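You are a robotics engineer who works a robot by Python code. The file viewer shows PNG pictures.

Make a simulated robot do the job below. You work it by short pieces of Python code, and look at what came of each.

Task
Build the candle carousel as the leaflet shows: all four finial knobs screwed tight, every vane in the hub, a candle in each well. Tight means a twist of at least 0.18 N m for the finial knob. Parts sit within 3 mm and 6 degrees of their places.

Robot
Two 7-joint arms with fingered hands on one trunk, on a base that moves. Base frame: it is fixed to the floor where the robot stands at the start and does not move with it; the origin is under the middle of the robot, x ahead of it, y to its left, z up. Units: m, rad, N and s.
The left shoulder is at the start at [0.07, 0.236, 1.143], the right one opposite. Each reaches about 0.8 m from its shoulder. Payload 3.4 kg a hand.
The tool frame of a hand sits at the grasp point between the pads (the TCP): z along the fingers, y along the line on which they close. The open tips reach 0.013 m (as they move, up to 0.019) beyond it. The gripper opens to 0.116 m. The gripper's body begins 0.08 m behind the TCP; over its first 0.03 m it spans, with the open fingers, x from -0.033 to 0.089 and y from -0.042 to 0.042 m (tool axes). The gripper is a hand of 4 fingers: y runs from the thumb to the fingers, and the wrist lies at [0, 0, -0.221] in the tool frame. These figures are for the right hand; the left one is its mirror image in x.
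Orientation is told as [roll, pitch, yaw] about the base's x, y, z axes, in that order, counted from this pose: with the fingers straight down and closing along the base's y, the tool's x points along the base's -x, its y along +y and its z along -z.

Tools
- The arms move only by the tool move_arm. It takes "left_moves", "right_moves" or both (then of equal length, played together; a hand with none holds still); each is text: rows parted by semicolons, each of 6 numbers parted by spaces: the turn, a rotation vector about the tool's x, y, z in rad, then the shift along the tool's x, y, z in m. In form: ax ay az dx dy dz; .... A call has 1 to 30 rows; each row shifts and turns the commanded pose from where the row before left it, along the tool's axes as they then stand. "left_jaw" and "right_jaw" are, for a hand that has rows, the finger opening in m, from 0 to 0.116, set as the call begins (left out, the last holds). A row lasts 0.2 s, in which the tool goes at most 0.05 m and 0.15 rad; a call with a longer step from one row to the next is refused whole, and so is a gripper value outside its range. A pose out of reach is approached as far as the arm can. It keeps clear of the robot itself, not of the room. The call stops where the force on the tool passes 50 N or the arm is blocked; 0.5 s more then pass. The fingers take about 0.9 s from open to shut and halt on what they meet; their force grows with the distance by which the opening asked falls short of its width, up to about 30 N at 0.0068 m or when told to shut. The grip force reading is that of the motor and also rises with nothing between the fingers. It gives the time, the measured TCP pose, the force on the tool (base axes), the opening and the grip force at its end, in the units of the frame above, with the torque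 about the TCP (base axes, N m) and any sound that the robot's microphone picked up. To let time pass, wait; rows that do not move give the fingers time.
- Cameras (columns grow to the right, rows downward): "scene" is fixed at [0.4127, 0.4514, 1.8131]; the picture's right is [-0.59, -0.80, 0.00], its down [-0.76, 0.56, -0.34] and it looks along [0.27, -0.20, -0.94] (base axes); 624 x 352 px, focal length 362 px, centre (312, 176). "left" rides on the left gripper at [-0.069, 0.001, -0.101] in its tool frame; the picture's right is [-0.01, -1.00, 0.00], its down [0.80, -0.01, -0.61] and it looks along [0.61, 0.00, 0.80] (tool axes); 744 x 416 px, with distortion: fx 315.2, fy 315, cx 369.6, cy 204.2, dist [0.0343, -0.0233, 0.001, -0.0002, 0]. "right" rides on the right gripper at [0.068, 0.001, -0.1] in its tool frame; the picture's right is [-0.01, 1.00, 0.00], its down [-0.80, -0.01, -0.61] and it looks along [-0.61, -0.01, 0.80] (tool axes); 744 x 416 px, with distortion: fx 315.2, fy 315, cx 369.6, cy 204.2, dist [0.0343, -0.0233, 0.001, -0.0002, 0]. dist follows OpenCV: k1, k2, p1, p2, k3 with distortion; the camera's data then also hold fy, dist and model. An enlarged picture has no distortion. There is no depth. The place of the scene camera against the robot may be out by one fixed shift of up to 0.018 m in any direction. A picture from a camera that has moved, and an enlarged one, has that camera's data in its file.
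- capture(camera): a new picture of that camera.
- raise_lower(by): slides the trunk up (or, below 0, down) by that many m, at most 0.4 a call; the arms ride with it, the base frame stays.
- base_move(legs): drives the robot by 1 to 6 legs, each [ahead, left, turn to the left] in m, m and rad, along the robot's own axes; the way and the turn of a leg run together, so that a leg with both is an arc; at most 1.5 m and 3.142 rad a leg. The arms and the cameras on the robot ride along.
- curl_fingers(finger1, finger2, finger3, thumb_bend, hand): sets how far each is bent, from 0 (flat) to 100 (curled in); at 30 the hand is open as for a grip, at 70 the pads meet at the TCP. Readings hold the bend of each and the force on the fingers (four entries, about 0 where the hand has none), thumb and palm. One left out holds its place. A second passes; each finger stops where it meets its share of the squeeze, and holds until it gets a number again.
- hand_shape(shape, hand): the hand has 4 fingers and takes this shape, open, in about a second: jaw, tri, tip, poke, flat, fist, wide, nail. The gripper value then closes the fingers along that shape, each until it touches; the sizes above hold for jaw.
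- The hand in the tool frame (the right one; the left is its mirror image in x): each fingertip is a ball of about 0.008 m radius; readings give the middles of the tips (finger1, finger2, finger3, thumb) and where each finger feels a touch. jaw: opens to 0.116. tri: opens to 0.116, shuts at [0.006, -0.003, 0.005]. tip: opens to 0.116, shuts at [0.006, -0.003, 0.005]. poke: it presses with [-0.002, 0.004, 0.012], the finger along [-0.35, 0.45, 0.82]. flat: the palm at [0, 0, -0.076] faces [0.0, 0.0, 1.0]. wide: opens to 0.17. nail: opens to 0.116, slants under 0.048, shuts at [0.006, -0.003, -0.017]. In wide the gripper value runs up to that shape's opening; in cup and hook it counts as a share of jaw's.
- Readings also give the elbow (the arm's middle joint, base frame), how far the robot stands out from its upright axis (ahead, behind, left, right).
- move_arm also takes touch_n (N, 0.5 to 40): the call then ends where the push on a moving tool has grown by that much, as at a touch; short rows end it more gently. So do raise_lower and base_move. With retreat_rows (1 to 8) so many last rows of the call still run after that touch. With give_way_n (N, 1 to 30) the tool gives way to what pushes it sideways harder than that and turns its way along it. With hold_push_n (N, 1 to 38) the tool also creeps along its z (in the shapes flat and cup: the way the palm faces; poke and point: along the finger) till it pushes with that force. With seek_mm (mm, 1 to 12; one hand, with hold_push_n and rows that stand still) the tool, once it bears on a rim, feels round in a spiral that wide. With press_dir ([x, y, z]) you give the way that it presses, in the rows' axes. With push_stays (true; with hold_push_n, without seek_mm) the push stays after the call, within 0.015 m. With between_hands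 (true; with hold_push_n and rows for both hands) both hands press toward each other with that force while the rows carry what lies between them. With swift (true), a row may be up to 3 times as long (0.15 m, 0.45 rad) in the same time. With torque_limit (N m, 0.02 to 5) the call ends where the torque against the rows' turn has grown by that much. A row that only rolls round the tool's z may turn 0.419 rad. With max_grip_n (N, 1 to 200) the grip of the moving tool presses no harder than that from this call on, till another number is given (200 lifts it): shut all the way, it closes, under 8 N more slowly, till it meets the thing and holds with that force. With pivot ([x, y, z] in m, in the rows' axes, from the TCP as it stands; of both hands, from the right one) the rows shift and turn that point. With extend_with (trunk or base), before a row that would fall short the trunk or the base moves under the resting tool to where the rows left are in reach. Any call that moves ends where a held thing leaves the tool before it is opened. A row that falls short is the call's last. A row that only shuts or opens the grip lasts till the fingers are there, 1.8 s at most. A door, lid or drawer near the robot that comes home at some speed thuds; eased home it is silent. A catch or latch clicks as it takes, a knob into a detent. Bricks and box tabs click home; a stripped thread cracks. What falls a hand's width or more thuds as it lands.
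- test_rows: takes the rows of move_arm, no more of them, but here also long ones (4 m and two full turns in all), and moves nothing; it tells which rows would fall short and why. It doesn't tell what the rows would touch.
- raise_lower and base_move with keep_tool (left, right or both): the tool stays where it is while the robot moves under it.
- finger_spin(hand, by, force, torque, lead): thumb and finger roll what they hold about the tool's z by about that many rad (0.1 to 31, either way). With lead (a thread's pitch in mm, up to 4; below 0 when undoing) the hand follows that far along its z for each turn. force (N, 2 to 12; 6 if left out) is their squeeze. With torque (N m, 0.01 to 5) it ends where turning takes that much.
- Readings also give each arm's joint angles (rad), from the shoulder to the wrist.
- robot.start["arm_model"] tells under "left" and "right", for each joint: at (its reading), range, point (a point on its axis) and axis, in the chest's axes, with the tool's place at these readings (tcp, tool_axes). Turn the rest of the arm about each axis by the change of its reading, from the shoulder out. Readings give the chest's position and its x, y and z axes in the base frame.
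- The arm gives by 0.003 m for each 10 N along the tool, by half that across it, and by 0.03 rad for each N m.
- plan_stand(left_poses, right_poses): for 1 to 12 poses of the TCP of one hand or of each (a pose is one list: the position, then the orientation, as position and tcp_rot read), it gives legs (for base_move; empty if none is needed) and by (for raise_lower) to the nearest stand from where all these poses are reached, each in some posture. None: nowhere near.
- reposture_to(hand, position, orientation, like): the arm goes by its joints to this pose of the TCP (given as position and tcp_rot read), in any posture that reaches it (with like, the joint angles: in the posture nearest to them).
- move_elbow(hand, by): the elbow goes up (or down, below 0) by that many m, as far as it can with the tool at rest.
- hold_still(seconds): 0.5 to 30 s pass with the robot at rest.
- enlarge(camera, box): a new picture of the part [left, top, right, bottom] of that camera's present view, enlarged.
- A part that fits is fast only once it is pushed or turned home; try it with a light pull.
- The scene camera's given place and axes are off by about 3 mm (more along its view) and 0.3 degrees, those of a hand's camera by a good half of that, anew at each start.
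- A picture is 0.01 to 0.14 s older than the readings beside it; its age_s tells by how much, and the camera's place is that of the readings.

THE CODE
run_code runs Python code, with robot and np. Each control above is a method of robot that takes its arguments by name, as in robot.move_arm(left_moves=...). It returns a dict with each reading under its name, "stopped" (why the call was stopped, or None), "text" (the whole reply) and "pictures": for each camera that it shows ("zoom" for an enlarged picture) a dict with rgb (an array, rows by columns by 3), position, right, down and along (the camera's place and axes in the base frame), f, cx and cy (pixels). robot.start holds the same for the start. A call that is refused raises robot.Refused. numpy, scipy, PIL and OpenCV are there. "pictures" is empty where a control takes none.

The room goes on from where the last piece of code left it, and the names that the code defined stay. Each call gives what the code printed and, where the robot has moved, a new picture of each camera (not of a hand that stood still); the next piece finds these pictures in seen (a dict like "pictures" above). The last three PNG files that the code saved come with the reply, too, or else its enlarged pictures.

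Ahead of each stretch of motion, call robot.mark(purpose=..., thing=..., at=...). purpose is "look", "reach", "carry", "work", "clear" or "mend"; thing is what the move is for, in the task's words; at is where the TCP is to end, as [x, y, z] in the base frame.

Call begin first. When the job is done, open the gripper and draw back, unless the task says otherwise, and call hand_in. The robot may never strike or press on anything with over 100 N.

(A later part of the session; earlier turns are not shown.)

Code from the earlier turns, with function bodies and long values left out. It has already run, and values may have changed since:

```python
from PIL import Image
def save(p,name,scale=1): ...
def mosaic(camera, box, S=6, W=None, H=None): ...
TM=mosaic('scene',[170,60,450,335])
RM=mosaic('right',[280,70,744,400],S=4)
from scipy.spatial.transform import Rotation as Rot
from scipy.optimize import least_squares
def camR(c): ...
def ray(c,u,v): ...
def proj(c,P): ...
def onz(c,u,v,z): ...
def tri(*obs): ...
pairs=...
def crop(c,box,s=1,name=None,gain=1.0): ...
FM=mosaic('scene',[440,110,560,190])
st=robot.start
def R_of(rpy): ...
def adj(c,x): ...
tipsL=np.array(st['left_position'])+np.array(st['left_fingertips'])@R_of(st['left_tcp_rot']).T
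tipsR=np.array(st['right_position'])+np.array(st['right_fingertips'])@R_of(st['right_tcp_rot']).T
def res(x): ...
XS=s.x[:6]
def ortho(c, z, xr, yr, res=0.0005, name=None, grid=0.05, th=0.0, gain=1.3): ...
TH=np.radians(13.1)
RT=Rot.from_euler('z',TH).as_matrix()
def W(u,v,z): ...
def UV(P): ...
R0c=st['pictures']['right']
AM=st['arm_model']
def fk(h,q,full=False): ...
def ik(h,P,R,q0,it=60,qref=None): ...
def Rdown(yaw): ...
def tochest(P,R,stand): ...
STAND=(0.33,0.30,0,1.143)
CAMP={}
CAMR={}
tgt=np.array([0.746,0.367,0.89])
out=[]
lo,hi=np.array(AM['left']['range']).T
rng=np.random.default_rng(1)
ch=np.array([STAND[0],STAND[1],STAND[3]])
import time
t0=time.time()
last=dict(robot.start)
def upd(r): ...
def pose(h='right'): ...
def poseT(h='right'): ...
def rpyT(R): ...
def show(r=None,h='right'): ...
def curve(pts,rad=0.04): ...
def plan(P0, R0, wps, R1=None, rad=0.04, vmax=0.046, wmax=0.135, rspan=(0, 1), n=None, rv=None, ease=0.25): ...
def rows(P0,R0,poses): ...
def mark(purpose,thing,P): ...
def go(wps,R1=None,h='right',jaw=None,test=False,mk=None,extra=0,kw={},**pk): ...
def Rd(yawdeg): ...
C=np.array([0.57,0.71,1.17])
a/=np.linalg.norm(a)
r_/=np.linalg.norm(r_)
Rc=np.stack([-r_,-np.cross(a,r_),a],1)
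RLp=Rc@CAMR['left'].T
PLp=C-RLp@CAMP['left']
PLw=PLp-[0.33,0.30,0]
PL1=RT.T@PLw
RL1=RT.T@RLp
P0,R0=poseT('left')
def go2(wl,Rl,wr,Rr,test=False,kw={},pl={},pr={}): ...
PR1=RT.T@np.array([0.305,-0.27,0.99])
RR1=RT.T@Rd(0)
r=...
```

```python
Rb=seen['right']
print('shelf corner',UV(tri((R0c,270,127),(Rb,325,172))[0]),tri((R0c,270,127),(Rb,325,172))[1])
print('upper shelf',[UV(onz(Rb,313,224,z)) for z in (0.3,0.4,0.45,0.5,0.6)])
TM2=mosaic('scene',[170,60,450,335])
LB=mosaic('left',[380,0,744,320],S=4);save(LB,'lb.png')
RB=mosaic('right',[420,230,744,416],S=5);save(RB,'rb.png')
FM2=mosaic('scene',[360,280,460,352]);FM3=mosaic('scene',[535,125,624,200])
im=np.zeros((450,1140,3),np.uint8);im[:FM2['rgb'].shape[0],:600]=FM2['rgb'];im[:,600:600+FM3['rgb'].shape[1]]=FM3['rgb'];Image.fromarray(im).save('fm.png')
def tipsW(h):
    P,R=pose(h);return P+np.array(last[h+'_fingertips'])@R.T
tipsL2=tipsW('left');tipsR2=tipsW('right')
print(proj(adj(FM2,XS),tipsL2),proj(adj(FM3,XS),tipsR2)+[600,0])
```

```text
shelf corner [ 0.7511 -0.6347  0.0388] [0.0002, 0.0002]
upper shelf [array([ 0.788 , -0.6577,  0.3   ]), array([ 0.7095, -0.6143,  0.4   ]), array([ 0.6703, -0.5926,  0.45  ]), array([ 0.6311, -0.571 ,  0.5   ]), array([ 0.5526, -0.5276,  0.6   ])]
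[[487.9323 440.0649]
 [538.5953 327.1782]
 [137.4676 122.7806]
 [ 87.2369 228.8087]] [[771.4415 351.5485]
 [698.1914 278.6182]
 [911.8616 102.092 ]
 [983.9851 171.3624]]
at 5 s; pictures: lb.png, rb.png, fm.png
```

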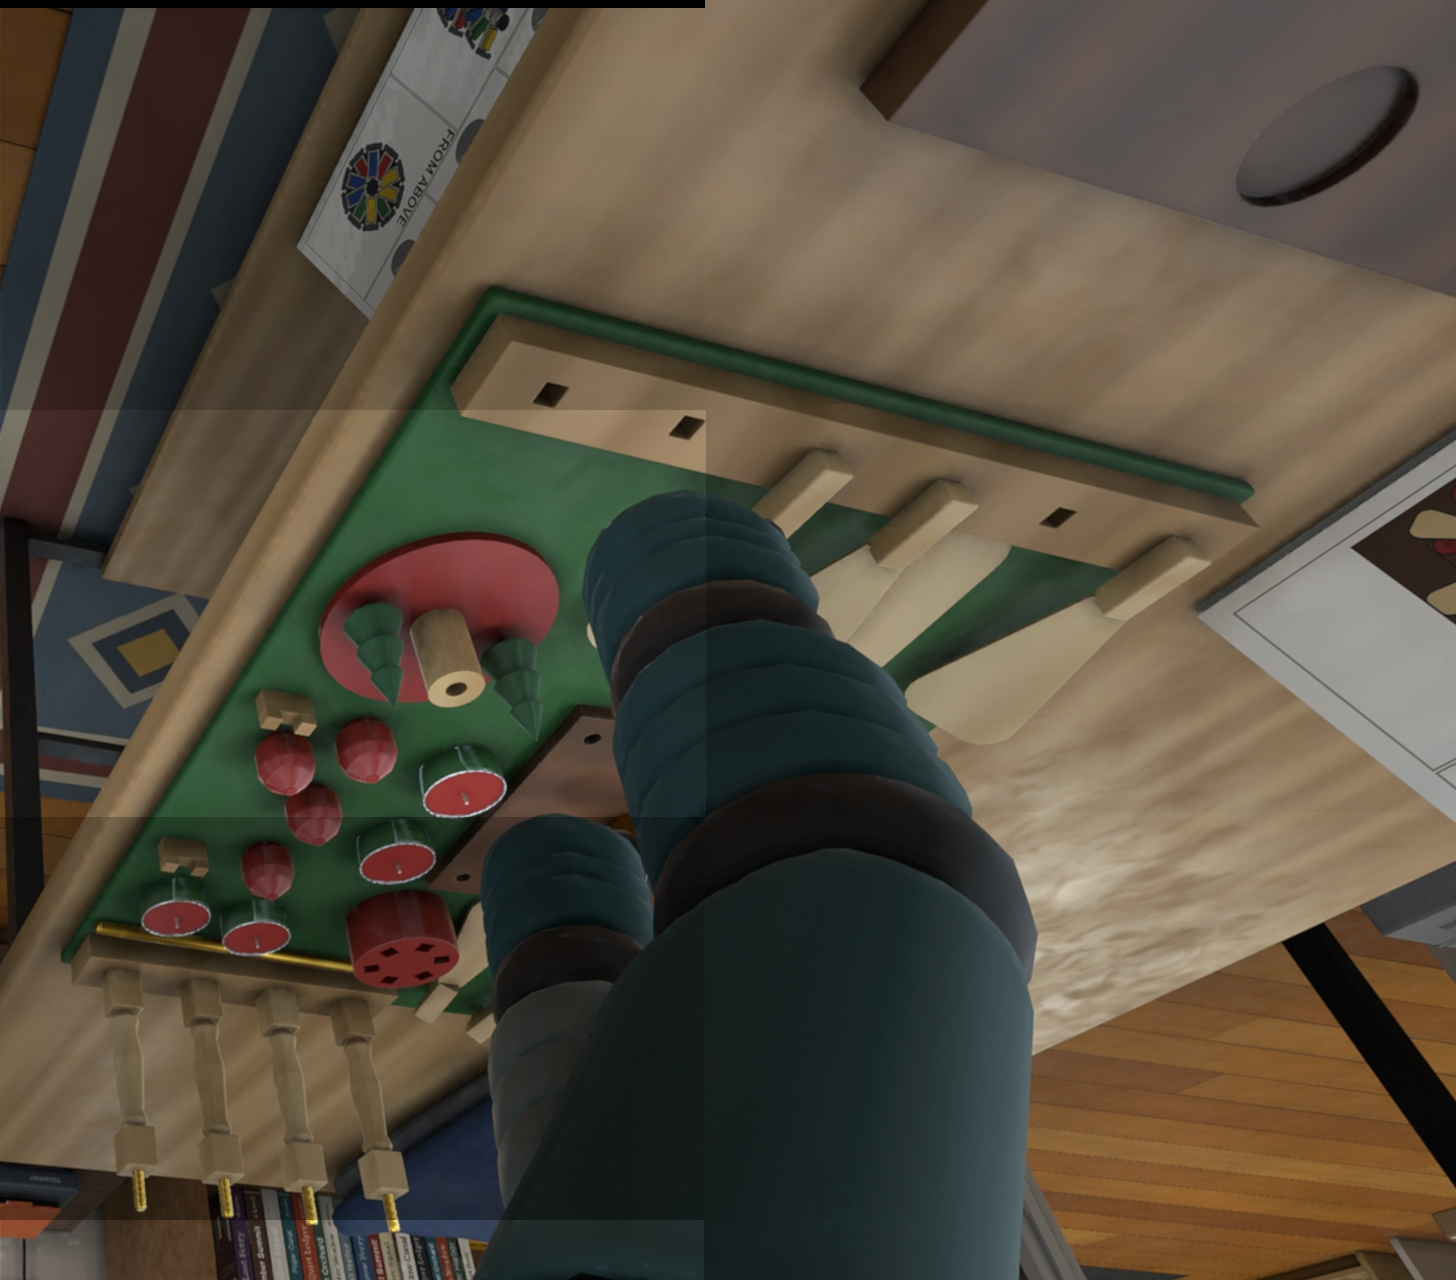

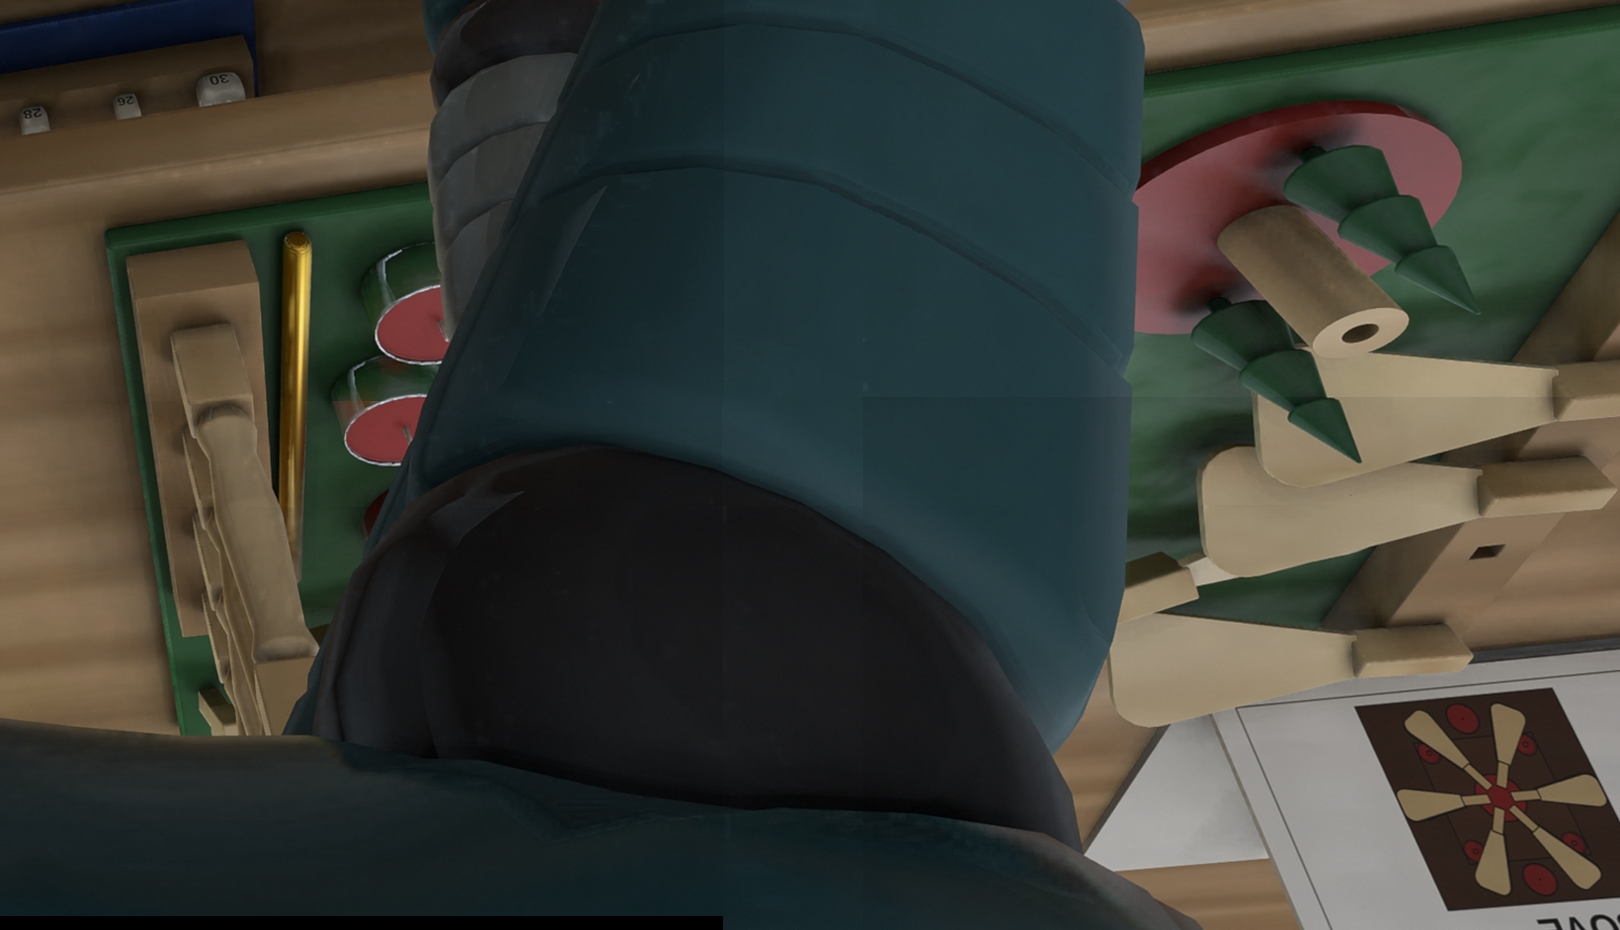

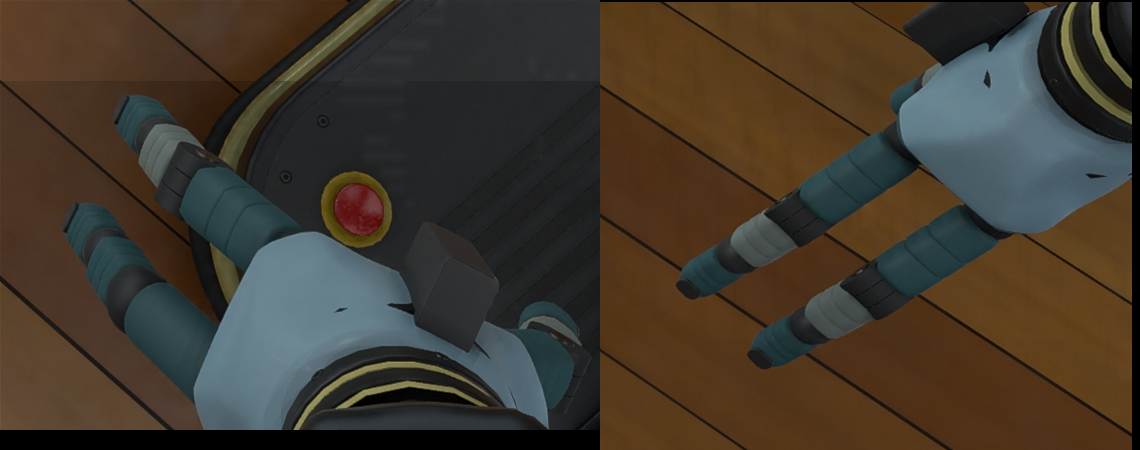

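```python
def leg_to(u,v,hd):
    x,y,h0=last['robot x, y, heading'];G=W(u,v,0)[:2]-[x,y];dth=TH+hd-h0
    d=np.array([[np.cos(h0),np.sin(h0)],[-np.sin(h0),np.cos(h0)]])@G
    if abs(dth)<1e-4:V=np.eye(2)
    else:V=np.array([[np.sin(dth),-(1-np.cos(dth))],[1-np.cos(dth),np.sin(dth)]])/dth
    a=np.linalg.solve(V,d);return [float(a[0]),float(a[1]),float(dth)]
lg=leg_to(0.12,0.30,0);print(lg)
mark('reach','turntable',(0.425,0.03,0.99))
r=upd(robot.base_move(legs=[lg]));print(last['robot x, y, heading'],UV(last['chest position']));show(h='left');show()
```

```text
[0.0791367751830643, 0.31174778526986185, 0.23063813201125716]
[0.0424, 0.3184, 0.235] [0.1157 0.3011 1.1414]
left uvz [0.394  0.6261 1.0936] rpy [  0.2  16.7 117. ] w 0.116 gf 0.1 F [-0.  -0.1  0.2] M [0.02, 0.0, 0.0] ff [0.0, 0.0, 0.0, 0.0, 0.0, 0.0] q [ 1.41  1.89 -0.78  2.32 -0.92  1.73  1.06] zc 1.1414 t 7.9 stop None
right uvz [0.4172 0.0329 0.991 ] rpy [-0.1  0.1  0.4] w 0.116 gf 0.2 F [0.2 0.3 0.2] M [0.0, 0.0, 0.01] ff [0.0, 0.1, 0.0, 0.0, 0.1, 0.0] q [ 1.71  1.49 -1.42  2.48 -1.33  1.74  2.58] zc 1.1414 t 7.9 stop None
at 8 s; pictures: scene, right, left
```

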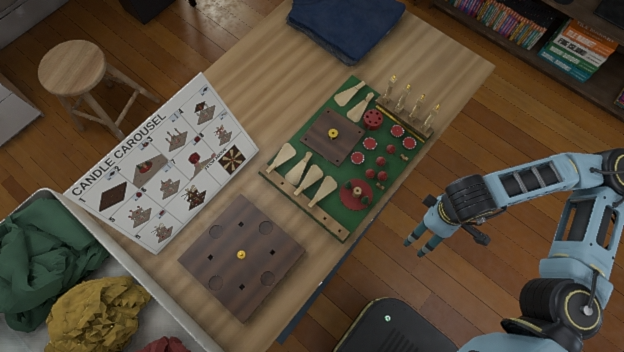

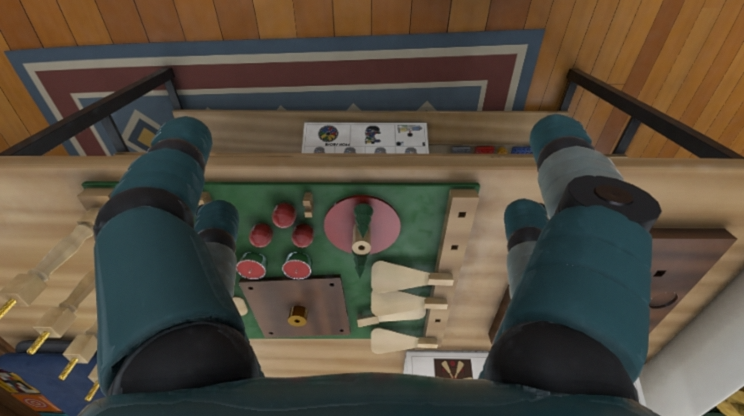

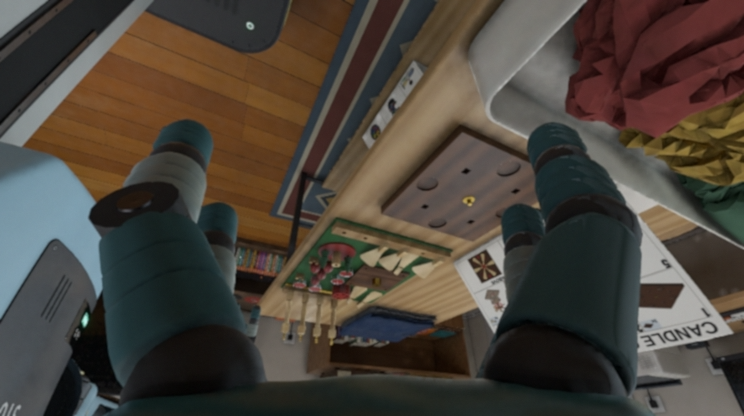

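```python
Lc=seen['left']
for a,b in[(497,122),(660,203),(740,252),(490,100),(530,62)]: print('rimL',[UV(onz(Lc,a,b,z)) for z in (0.85,0.88,0.9,0.93,0.96)])
LC=mosaic('left',[270,0,744,350],S=3);save(LC,'lc.png')
RC=mosaic('right',[200,160,520,380],S=5);save(RC,'rc.png')
```

```text
rimL [array([0.6144, 0.5514, 0.85  ]), array([0.5898, 0.5664, 0.88  ]), array([0.5734, 0.5763, 0.9   ]), array([0.5488, 0.5913, 0.93  ]), array([0.5242, 0.6063, 0.96  ])]
rimL [array([0.9837, 0.5519, 0.85  ]), array([0.9244, 0.5668, 0.88  ]), array([0.8849, 0.5767, 0.9   ]), array([0.8256, 0.5916, 0.93  ]), array([0.7664, 0.6065, 0.96  ])]
rimL [array([1.3354, 0.5378, 0.85  ]), array([1.2431, 0.5541, 0.88  ]), array([1.1816, 0.5649, 0.9   ]), array([1.0893, 0.5811, 0.93  ]), array([0.997 , 0.5974, 0.96  ])]
rimL [array([0.5828, 0.5714, 0.85  ]), array([0.5612, 0.5845, 0.88  ]), array([0.5467, 0.5932, 0.9   ]), array([0.5251, 0.6063, 0.93  ]), array([0.5035, 0.6194, 0.96  ])]
rimL [array([0.5855, 0.6255, 0.85  ]), array([0.5636, 0.6335, 0.88  ]), array([0.549 , 0.6389, 0.9   ]), array([0.5271, 0.6469, 0.93  ]), array([0.5052, 0.6549, 0.96  ])]
at 8 s; pictures: lc.png, rc.png
```

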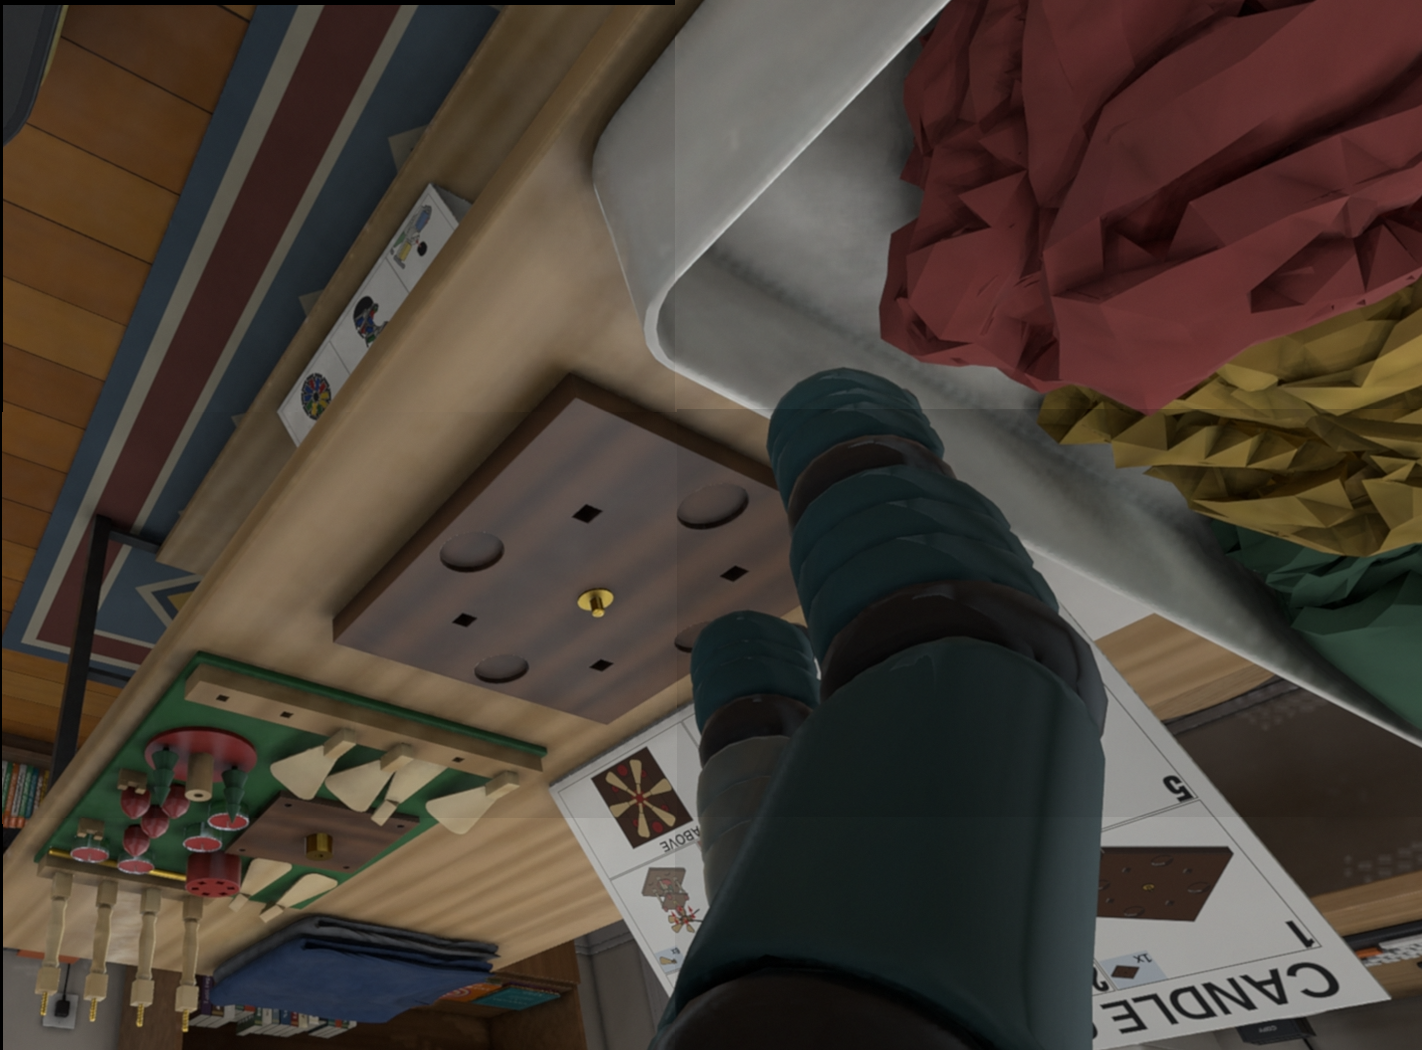

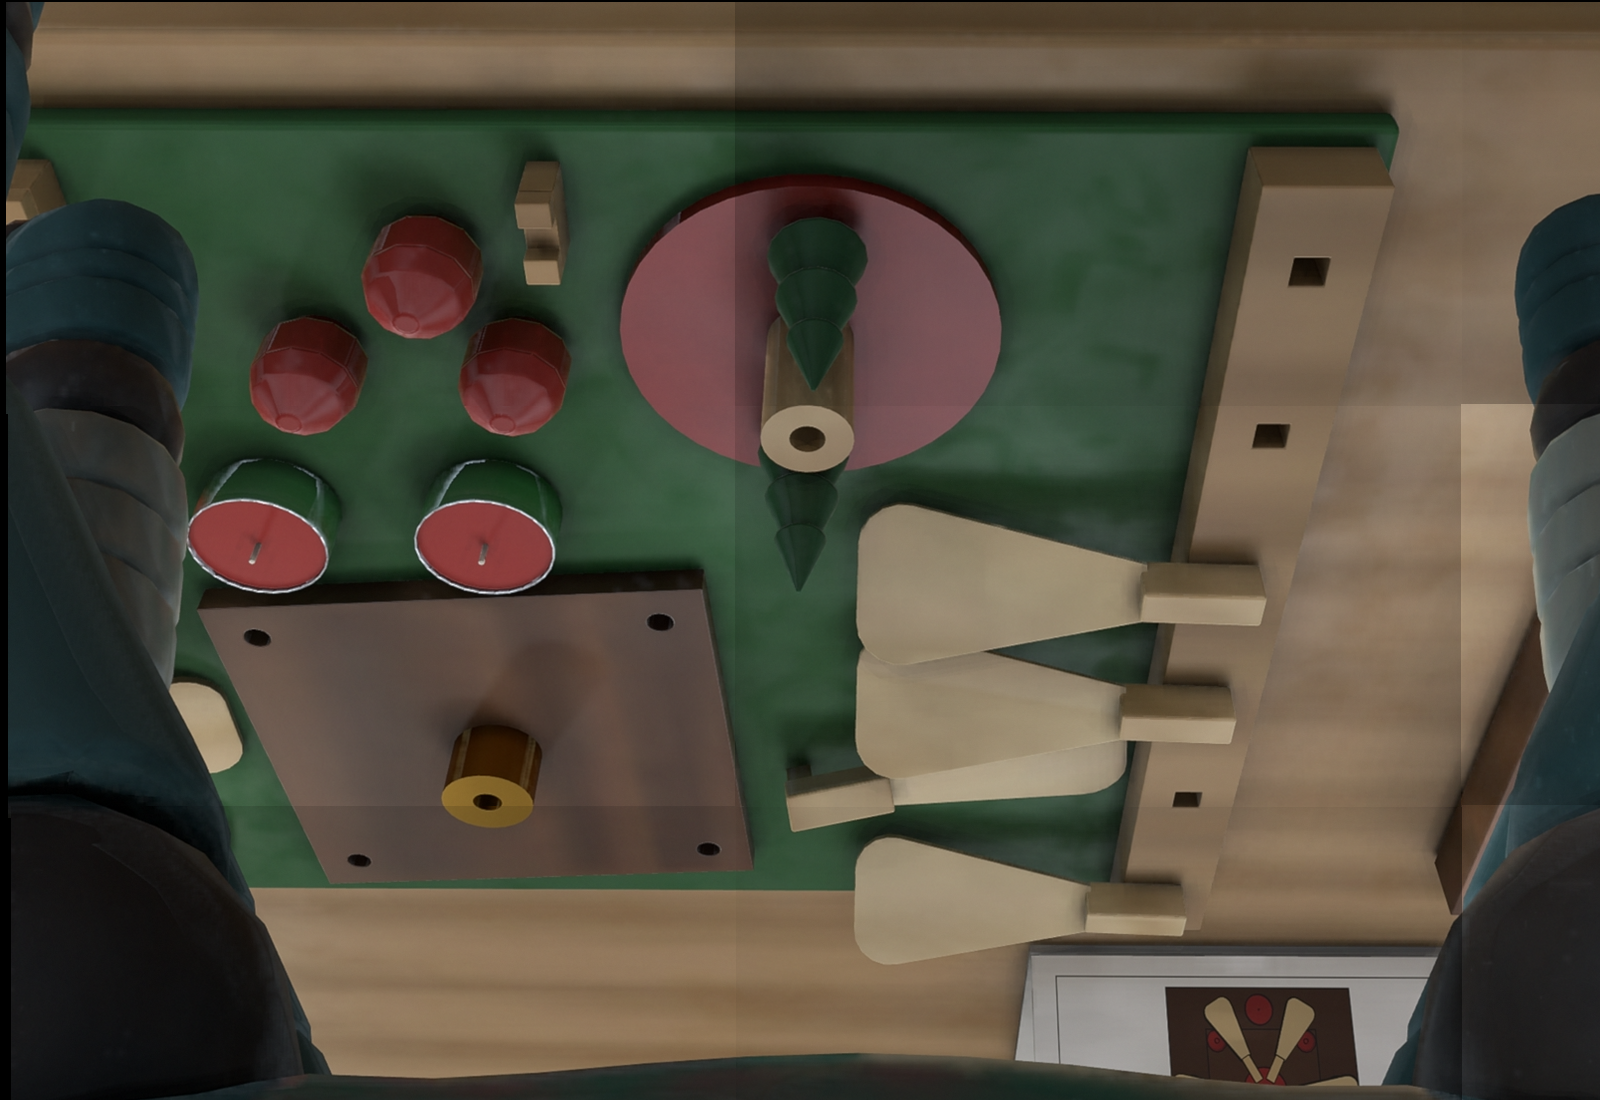

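```python
VIEWS={}  # name -> (cam, kind, {feature:(u,v)})
def addview(name,cam,kind,feats):
    c={k:v for k,v in cam.items() if k!='rgb'}
    if name in VIEWS: VIEWS[name][2].update(feats)
    else: VIEWS[name]=(c,kind,dict(feats))
addview('TM',TM,'scene',{k:v[0] for k,v in pairs.items()})
addview('TM',TM,'scene',dict(post=(1125,784),hFR=(426,986),hNR=(615,1153),hFL=(243,1183),hNL=(432,1362),rack2=(674,740),ph3=(1004,605),ph4=(814,476),pin=(425,1164)))
addview('RM',RM,'right',{k:v[1] for k,v in pairs.items()});addview('RM',RM,'right',dict(hFR=(1817,646)))
addview('LB',LB,'left',dict(post=(456,689),rack6=(551,394),rack5=(687,427),rack2=(1058,517),ph3=(592,738),ph1=(463,877),c4=(463,795),c3=(397,862),c2=(176,917),c1=(257,938),hub=(405,964),stud4=(140,1208),stud3=(227,1214),stud2=(312,1222),stud1=(393,1229),treeN=(391,706),treeF=(537,741)))
addview('RB',RB,'right',dict(post=(1360,333),treeN=(1479,314),treeF=(1360,463),rack2=(1487,551)))
addview('RC',RC,'right',dict(post=(807,438),treeN=(814,390),treeF=(798,591),rack6=(1309,271),rack5=(1271,436),rack2=(1187,799),ph3=(660,622),ph1=(257,637),ph2=(359,860),ph4=(708,849),bush=(487,801),c4=(485,546),c3=(258,546)))
addview('LC',LC,'left',dict(hNL=(587,513),hNR=(464,620),hFL=(734,573),hFR=(601,664),pin=(598,613),rack6=(222,698),rack5=(286,714),rack2=(458,759),post=(198,795),bush=(319,854)))
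CAL={'scene':XS.copy(),'left':np.zeros(6),'right':np.zeros(6)}
def corr(c,kind,x=None,dx=None):
    x=CAL[kind] if x is None else x
    o=dict(c);R=camR(c)
    if kind=='scene': p=c['position']+x[:3];R=Rot.from_rotvec(x[3:]).as_matrix()@R
    else:
        Rt=R@CAMR[kind].T;p=c['position']+Rt@x[:3];R=Rt@Rot.from_rotvec(x[3:]).as_matrix()@CAMR[kind]
    if dx is not None: p=p+dx[:3];R=Rot.from_rotvec(dx[3:]).as_matrix()@R
    o['position']=p;o['right'],o['down'],o['along']=R.T;return o
def BA(sp=0.0007,sr=0.0015,verbose=True):
    global FEAT,DXV
    cnt={}
    for n,(c,k,f) in VIEWS.items():
        for a in f:cnt[a]=cnt.get(a,0)+1
    names=[a for a in cnt if cnt[a]>1];hv=[n for n in VIEWS if VIEWS[n][1]!='scene']
    P0=[tri(*[(corr(c,k),*f[a]) for c,k,f in VIEWS.values() if a in f])[0] for a in names]
    x0=np.r_[CAL['scene'],CAL['left'],CAL['right'],np.zeros(6*len(hv)),np.ravel(P0)];o=18+6*len(hv)
    def res(x,det=False):
        cal=dict(scene=x[:6],left=x[6:12],right=x[12:18]);P=x[o:].reshape(-1,3);r=[];D={}
        for n,(c,k,f) in VIEWS.items():
            dx=x[18+6*hv.index(n):24+6*hv.index(n)] if n in hv else None
            cc=corr(c,k,cal[k],dx);ids=[i for i,a in enumerate(names) if a in f]
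            if not ids: continue
            e=np.atleast_2d(proj(cc,P[ids]))-np.array([f[names[i]] for i in ids])-0.5
            r+=list(e.ravel()/1.2);D[n]={names[i]:e[j].round(1) for j,i in enumerate(ids) if abs(e[j]).max()>2.5}
            if dx is not None:r+=list(dx[:3]/sp)+list(dx[3:]/sr)
        r+=list((proj(corr(TM,'scene',cal['scene']),tipsL[:2])-[[817,1333],[883,1425]]).ravel()/4)
        r+=list((proj(corr(FM,'scene',cal['scene']),tipsR[:2])-[[177,369],[108,294]]).ravel()/4)
        r+=list((proj(corr(FM2,'scene',cal['scene']),tipsL2[2:])-[[138,117],[88,224]]).ravel()/4)
        r+=list((proj(corr(FM3,'scene',cal['scene']),tipsR2[:2])-[[168,349],[98,278]]).ravel()/4)
        r+=list(x[:3]/0.01)+list(x[3:6]/0.004)
        for b in(6,12): r+=list(x[b:b+3]/0.0015)+list(x[b+3:b+6]/0.0025)
        return D if det else np.array(r)
    s=least_squares(res,x0,loss='soft_l1',f_scale=2,x_scale=1e-3);x=s.x
    CAL.update(scene=x[:6],left=x[6:12],right=x[12:18])
    FEAT={a:UV(p) for a,p in zip(names,x[o:].reshape(-1,3))};DXV={n:x[18+6*i:24+6*i] for i,n in enumerate(hv)}
    if verbose:
        print('cost',s.cost,len(s.fun),CAL);print({n:d for n,d in res(x,True).items() if d})
        for n in hv:print(n,DXV[n])
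        for a in names:print(a,FEAT[a],end='; ')
BA()
lg=leg_to(0.33,0.30,0);print(lg)
r=upd(robot.base_move(legs=[lg]));print(last['robot x, y, heading'],UV(last['chest position']));show(h='left');show()
```

```text
cost 18.84357419958608 236 {'scene': array([ 0.0099, -0.0034, -0.    ,  0.0002, -0.0009, -0.0021]), 'left': array([-0.0012,  0.0001, -0.0011,  0.0013,  0.0005, -0.    ]), 'right': array([ 0.001 , -0.0014, -0.0014,  0.0018,  0.0007, -0.0009])}
{'LB': {'treeN': array([2.6, 0.7])}}
RM [ 0.0002 -0.0002  0.0004 -0.0007 -0.0004  0.0008]
LB [-0.      0.0002  0.      0.0003 -0.0001  0.0004]
RB [ 0.0001 -0.0001  0.     -0.0003  0.     -0.0005]
RC [-0.0005 -0.0001 -0.0001  0.0002  0.0007  0.0001]
LC [-0.0002  0.0001  0.0001 -0.0002 -0.0004 -0.0003]
stud1 [ 0.7323 -0.2789  0.9439]; stud2 [ 0.6825 -0.2788  0.9438]; stud3 [ 0.6322 -0.2789  0.9437]; stud4 [ 0.5823 -0.2787  0.9441]; ph1 [ 0.7296 -0.1437  0.7962]; ph2 [ 0.8499 -0.1363  0.7958]; bush [ 0.7861 -0.0801  0.8139]; rack6 [0.5829 0.1395 0.8045]; rack5 [0.6371 0.1393 0.8044]; matc [ 0.8812 -0.3009  0.7867]; hub [ 0.7217 -0.1991  0.8202]; c1 [ 0.6422 -0.2187  0.8039]; c2 [ 0.5892 -0.2096  0.8035]; c3 [ 0.6802 -0.1298  0.8039]; c4 [ 0.6799 -0.0678  0.8043]; basec [0.8712 0.2407 0.8019]; post [0.6139 0.0219 0.8288]; hFR [0.8072 0.3052 0.8017]; hNR [0.6863 0.3055 0.8031]; hFL [0.8069 0.4253 0.8025]; hNL [0.6865 0.4261 0.8032]; rack2 [0.7989 0.1389 0.8041]; ph3 [ 0.722  -0.0238  0.7962]; ph4 [ 0.842  -0.0163  0.796 ]; pin [0.7466 0.3652 0.8152]; treeN [0.5807 0.0241 0.8472]; treeF [0.6469 0.0196 0.8469]; [0.2165353093889052, -0.0011927227953973684, -0.006361867988742831]
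[0.2584, 0.3683, 0.228] [0.3374 0.2985 1.1426]
left uvz [0.6196 0.62   1.094 ] rpy [  0.2  16.6 116.7] w 0.116 gf 0.0 F [ 0.5 -0.  -0.1] M [0.02, -0.02, -0.01] ff [0.0, 0.1, 0.0, 0.1, 0.0, 0.0] q [ 1.41  1.89 -0.78  2.32 -0.92  1.73  1.06] zc 1.1426 t 10.1 stop None
right uvz [0.6368 0.0286 0.9897] rpy [-0.1  0.2 -0.2] w 0.116 gf 0.0 F [-1.1  0.5  0.5] M [0.0, -0.01, 0.01] ff [0.1, 0.1, 0.0, 0.0, 0.1, 0.1] q [ 1.71  1.49 -1.42  2.47 -1.33  1.74  2.58] zc 1.1426 t 10.1 stop None
at 10 s; pictures: scene, right, left
```

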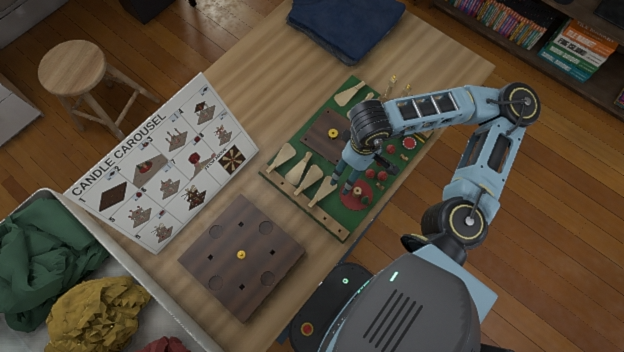

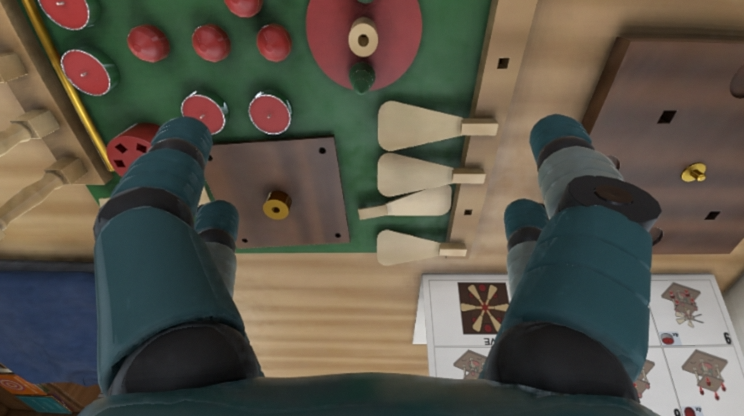

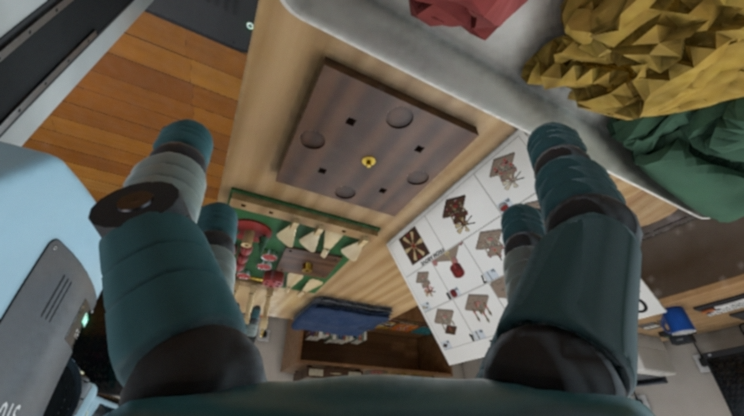

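```python
RD=mosaic('right',[20,0,744,280],S=3);save(RD,'rd.png')
LD=mosaic('left',[225,50,500,330],S=5);save(LD,'ld.png')
mark('reach','turntable',(0.614,0.022,0.82))
r=upd(robot.hand_shape(shape='tip',hand='right'));print(r['text'])
```

```text
clock: 11.0
left_position: [0.4623, 0.7449, 1.0928]
left_tcp_rot: [0.002, 0.289, 2.263]
left_wrist_force: [-0.6, 0.2, -0.3]
left_moment: [0.02, -0.02, 0.01]
left_grip_width: 0.116
left_grasp_force: 0.1
left_shape: jaw
left_bend: [30.0, 30.0, 30.0, 30.0]
left_finger forces: [0.0, 0.0, 0.0, 0.0, 0.1, 0.0]
left_fingertips: [[-0.0187, 0.067, 0.0051], [0.0188, 0.0665, 0.005], [0.0183, -0.0656, 0.0046], [-0.0184, -0.0657, 0.0048]]
left_joint angles: [1.408, 1.888, -0.785, 2.32, -0.922, 1.728, 1.065]
left_elbow: [0.1546, 0.8584, 1.176]
right_position: [0.6137, 0.1722, 0.9902]
right_tcp_rot: [-0.002, 0.002, 0.226]
right_wrist_force: [0.7, -0.6, 0.7]
right_moment: [0.02, 0.0, -0.02]
right_grip_width: 0.116
right_grasp_force: 0.0
right_shape: tip
right_bend: [30.0, 30.0, 30.0, 30.0]
right_finger forces: [0.0, 0.0, 0.0, 0.0, 0.1, 0.1]
right_fingertips: [[0.0192, 0.0657, 0.0049], [-0.0193, 0.0651, 0.0048], [-0.0189, -0.0672, 0.0046], [0.0194, -0.0661, 0.0049]]
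right_joint angles: [1.71, 1.491, -1.415, 2.475, -1.33, 1.744, 2.576]
right_elbow: [0.4885, -0.0991, 1.1561]
trunk travel left (down, up): [-0.649, 0.291]
robot x, y, heading: [0.2584, 0.3684, 0.228]
stands out: [0.363, 0.263, 0.573, 0.57]
chest position: [0.2588, 0.3673, 1.1429]
chest axes: [[0.9748, 0.223, -0.001], [-0.223, 0.9748, -0.0002], [0.0009, 0.0004, 1.0]]
at 11 s; pictures: scene, ld.png
```

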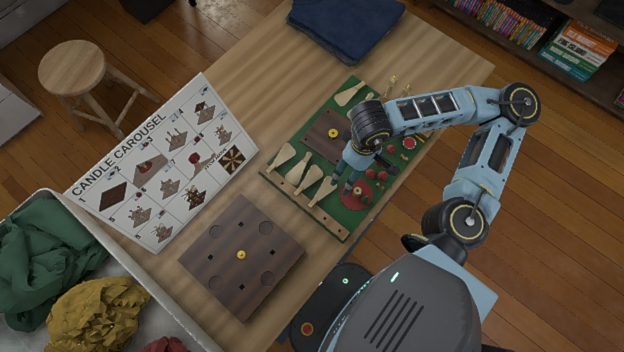

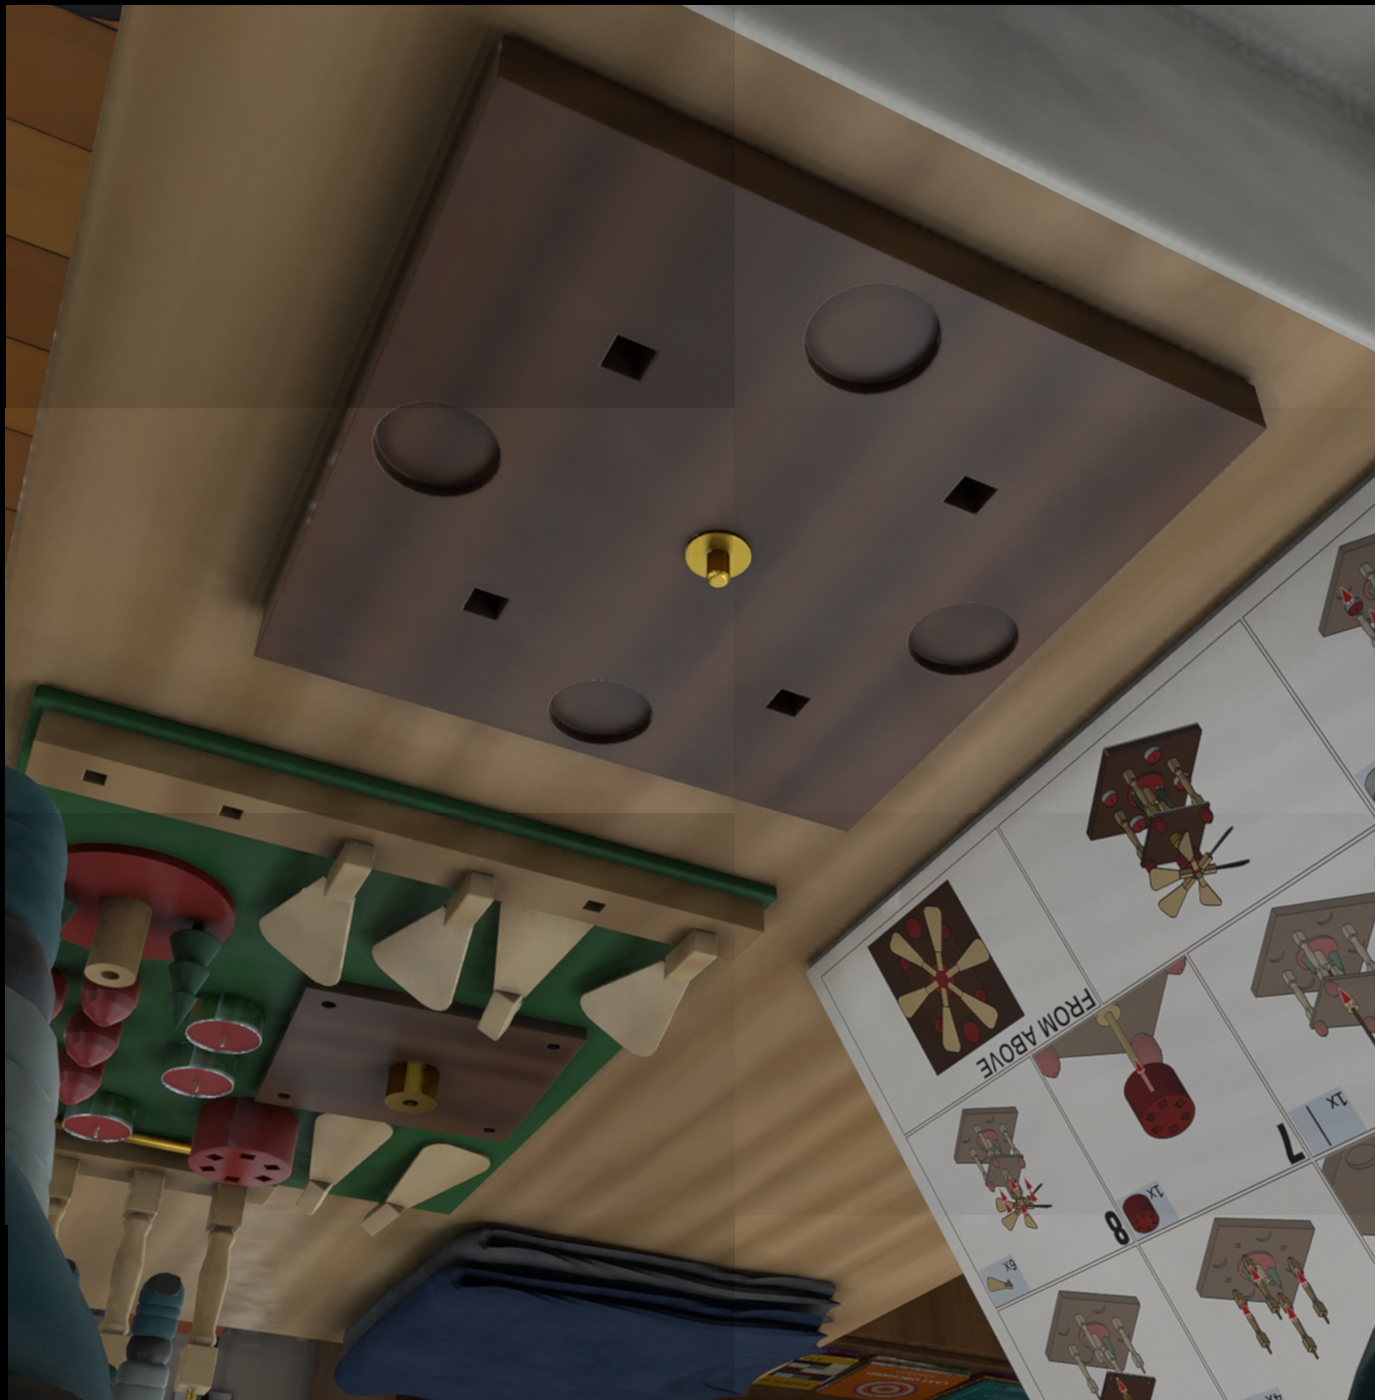

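View /workdir/runs/start0/rd.png

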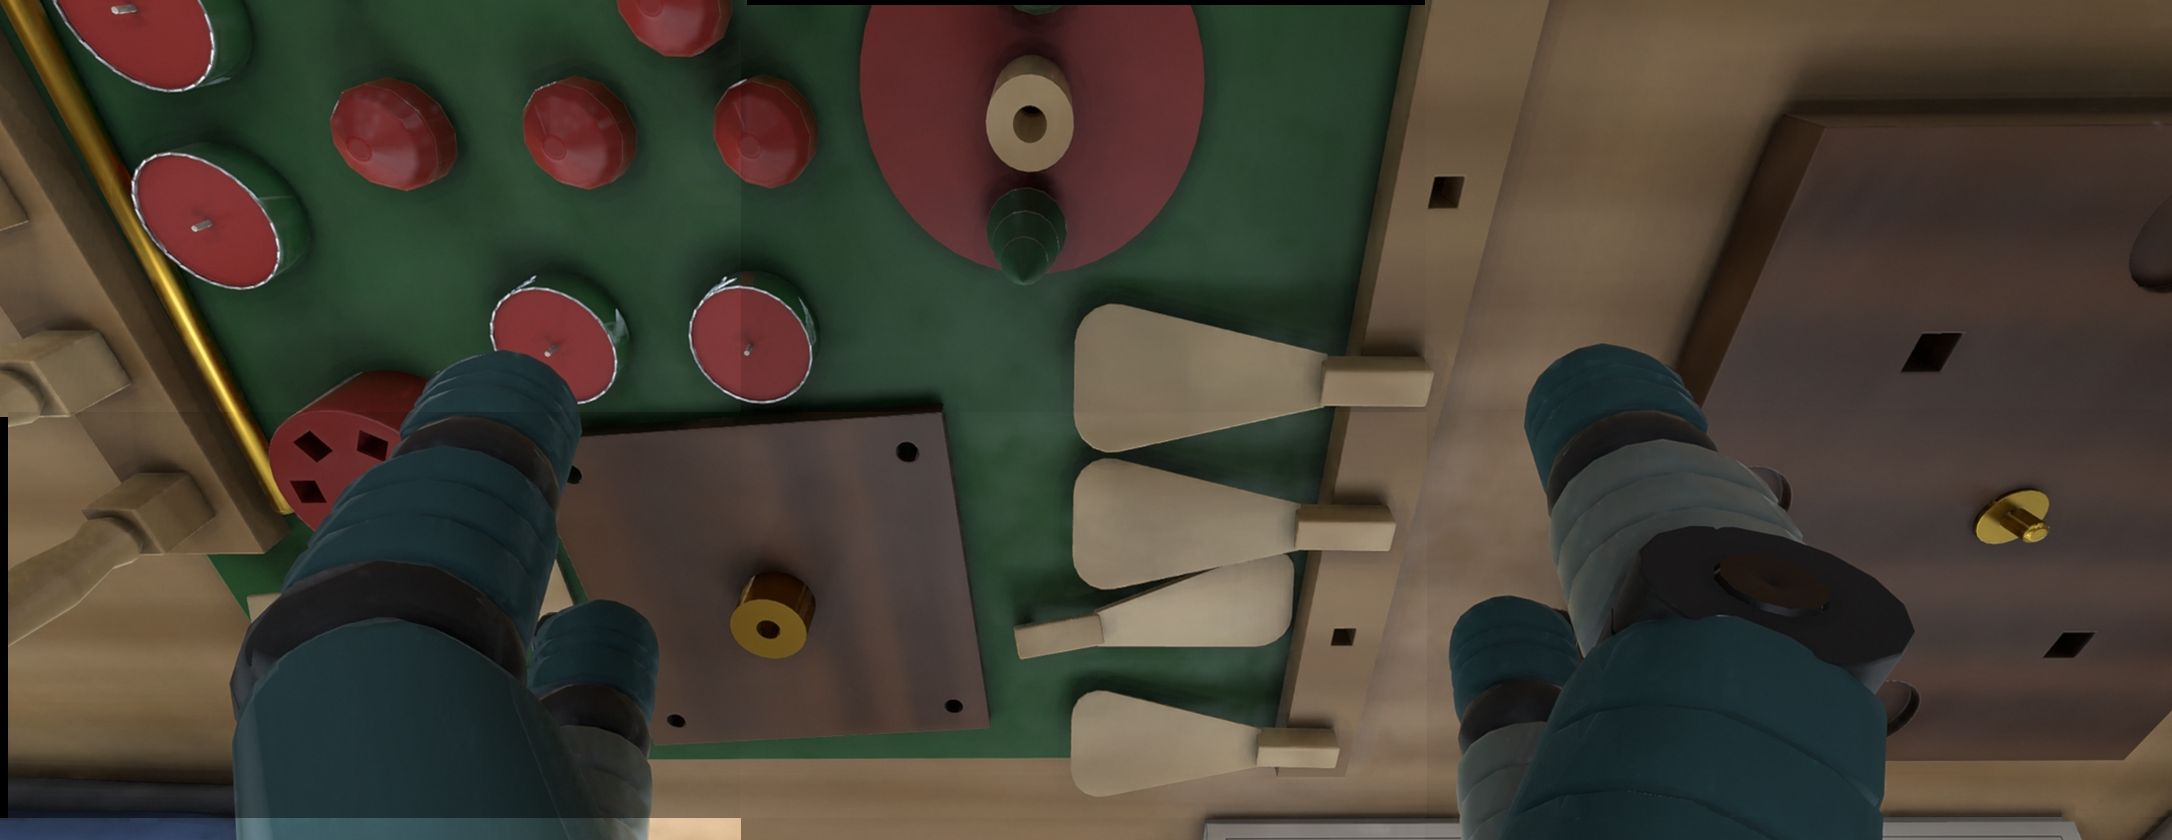

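```python
addview('RD',RD,'right',dict(post=(1030,123),treeF=(1023,283),rack5=(1446,192),rack2=(1343,637),ph3=(907,452),ph4=(954,706),ph2=(676,721),bush=(768,629),c4=(752,344),c1=(205,221),hNL=(1933,352),hFL=(2068,645),pin=(2035,534)))
VIEWS['RD'][2].pop('hNL');VIEWS['RD'][2].pop('hFL')
addview('LD',LD,'left',dict(hNL=(629,358),hNR=(486,604),hFL=(971,495),hFR=(788,702),pin=(718,580),rack6=(95,777),rack5=(231,812),rack2=(594,906),post=(110,974),ph3=(328,1004),ph4=(553,1046),ph2=(489,1130),ph1=(284,1095),bush=(410,1102),c4=(224,1036),c3=(197,1081),c1=(97,1128),basec=(849,831)))
print([UV(onz(corr(RD,'right'),*p,0.8025)) for p in[(1933,352),(2068,645)]])
```

```text
[array([0.6877, 0.3061, 0.8025]), array([0.8086, 0.4247, 0.8025])]
at 11 s; pictures: none, as the robot has not moved
```

```python
addview('RD',RD,'right',dict(hNR=(1933,352),hFL=(2068,645)))
BA();print()
p=FEAT['post']
Rg=Rd(-3)
def tcp_for(pt,R,off): return np.array(pt)-R@np.array(off)
G=tcp_for([p[0],p[1],0.865],Rg,[0.008,-0.002,0])
r=go([G],Rg,jaw=0.05,mk=('reach','turntable'))
print(last['right_fingertips'],last['right_bend'])
```

```text
cost 28.33863793296611 310 {'scene': array([ 0.011 , -0.0034, -0.0006,  0.    ,  0.0002, -0.0033]), 'left': array([-0.0016, -0.0002, -0.0015,  0.001 ,  0.0014,  0.0005]), 'right': array([ 0.0013, -0.0016, -0.0015,  0.0012,  0.0004, -0.0017])}
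{'LB': {'treeN': array([2.7, 0.6])}}
RM [ 0.0003  0.0001  0.0003 -0.0005 -0.0004  0.0004]
LB [ 0.     -0.     -0.0001  0.0004  0.     -0.0001]
RB [ 0.0002 -0.0002  0.     -0.0002 -0.0002 -0.0009]
RC [-0.0004  0.      0.0001  0.0003  0.0005 -0.0004]
LC [-0.0001 -0.0003  0.0001 -0.0002 -0.0004 -0.0008]
RD [-0.0003 -0.0004 -0.0002 -0.0003  0.0002  0.0017]
LD [-0.0002  0.0007  0.0002 -0.0004 -0.0003  0.0008]
stud1 [ 0.7313 -0.2782  0.9447]; stud2 [ 0.6816 -0.2781  0.9446]; stud3 [ 0.6314 -0.2782  0.9445]; stud4 [ 0.5816 -0.278   0.9449]; ph1 [ 0.7288 -0.1432  0.7971]; ph2 [ 0.8485 -0.1358  0.797 ]; bush [ 0.7848 -0.0797  0.8151]; rack6 [0.5826 0.1395 0.8052]; rack5 [0.6366 0.1393 0.8052]; matc [ 0.8796 -0.2999  0.7881]; hub [ 0.7208 -0.1985  0.8213]; c1 [ 0.6409 -0.218   0.8055]; c2 [ 0.5885 -0.209   0.8045]; c3 [ 0.6793 -0.1293  0.8049]; c4 [ 0.6793 -0.0674  0.805 ]; basec [0.8704 0.2405 0.803 ]; post [0.6135 0.0219 0.8293]; hFR [0.8062 0.3048 0.8029]; hNR [0.6862 0.3052 0.8035]; hFL [0.8068 0.4246 0.8029]; hNL [0.6865 0.4255 0.8039]; rack2 [0.7983 0.1388 0.805 ]; ph3 [ 0.7212 -0.0236  0.7972]; ph4 [ 0.8408 -0.016   0.7971]; pin [0.7466 0.3644 0.8155]; treeN [0.5805 0.0241 0.8477]; treeF [0.647  0.0197 0.8473]; 
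right uvz [0.6337 0.0272 0.9568] rpy [-0.1  0.3 -1. ] w 0.0603 gf 0.0 F [-0.1  0.   0.1] M [0.0, 0.01, 0.02] ff [0.1, 0.0, 0.0, 0.0, 0.1, 0.0] q [ 1.63  1.52 -1.47  2.51 -1.44  1.66  2.58] zc 1.1429 t 12.0 stop None
[[0.0187, 0.039, 0.0048], [-0.0193, 0.039, 0.0047], [-0.0192, -0.0389, 0.0052], [0.0186, -0.0359, 0.0056]] [48.0, 48.0, 48.0, 50.0]
at 12 s; pictures: scene, right
```

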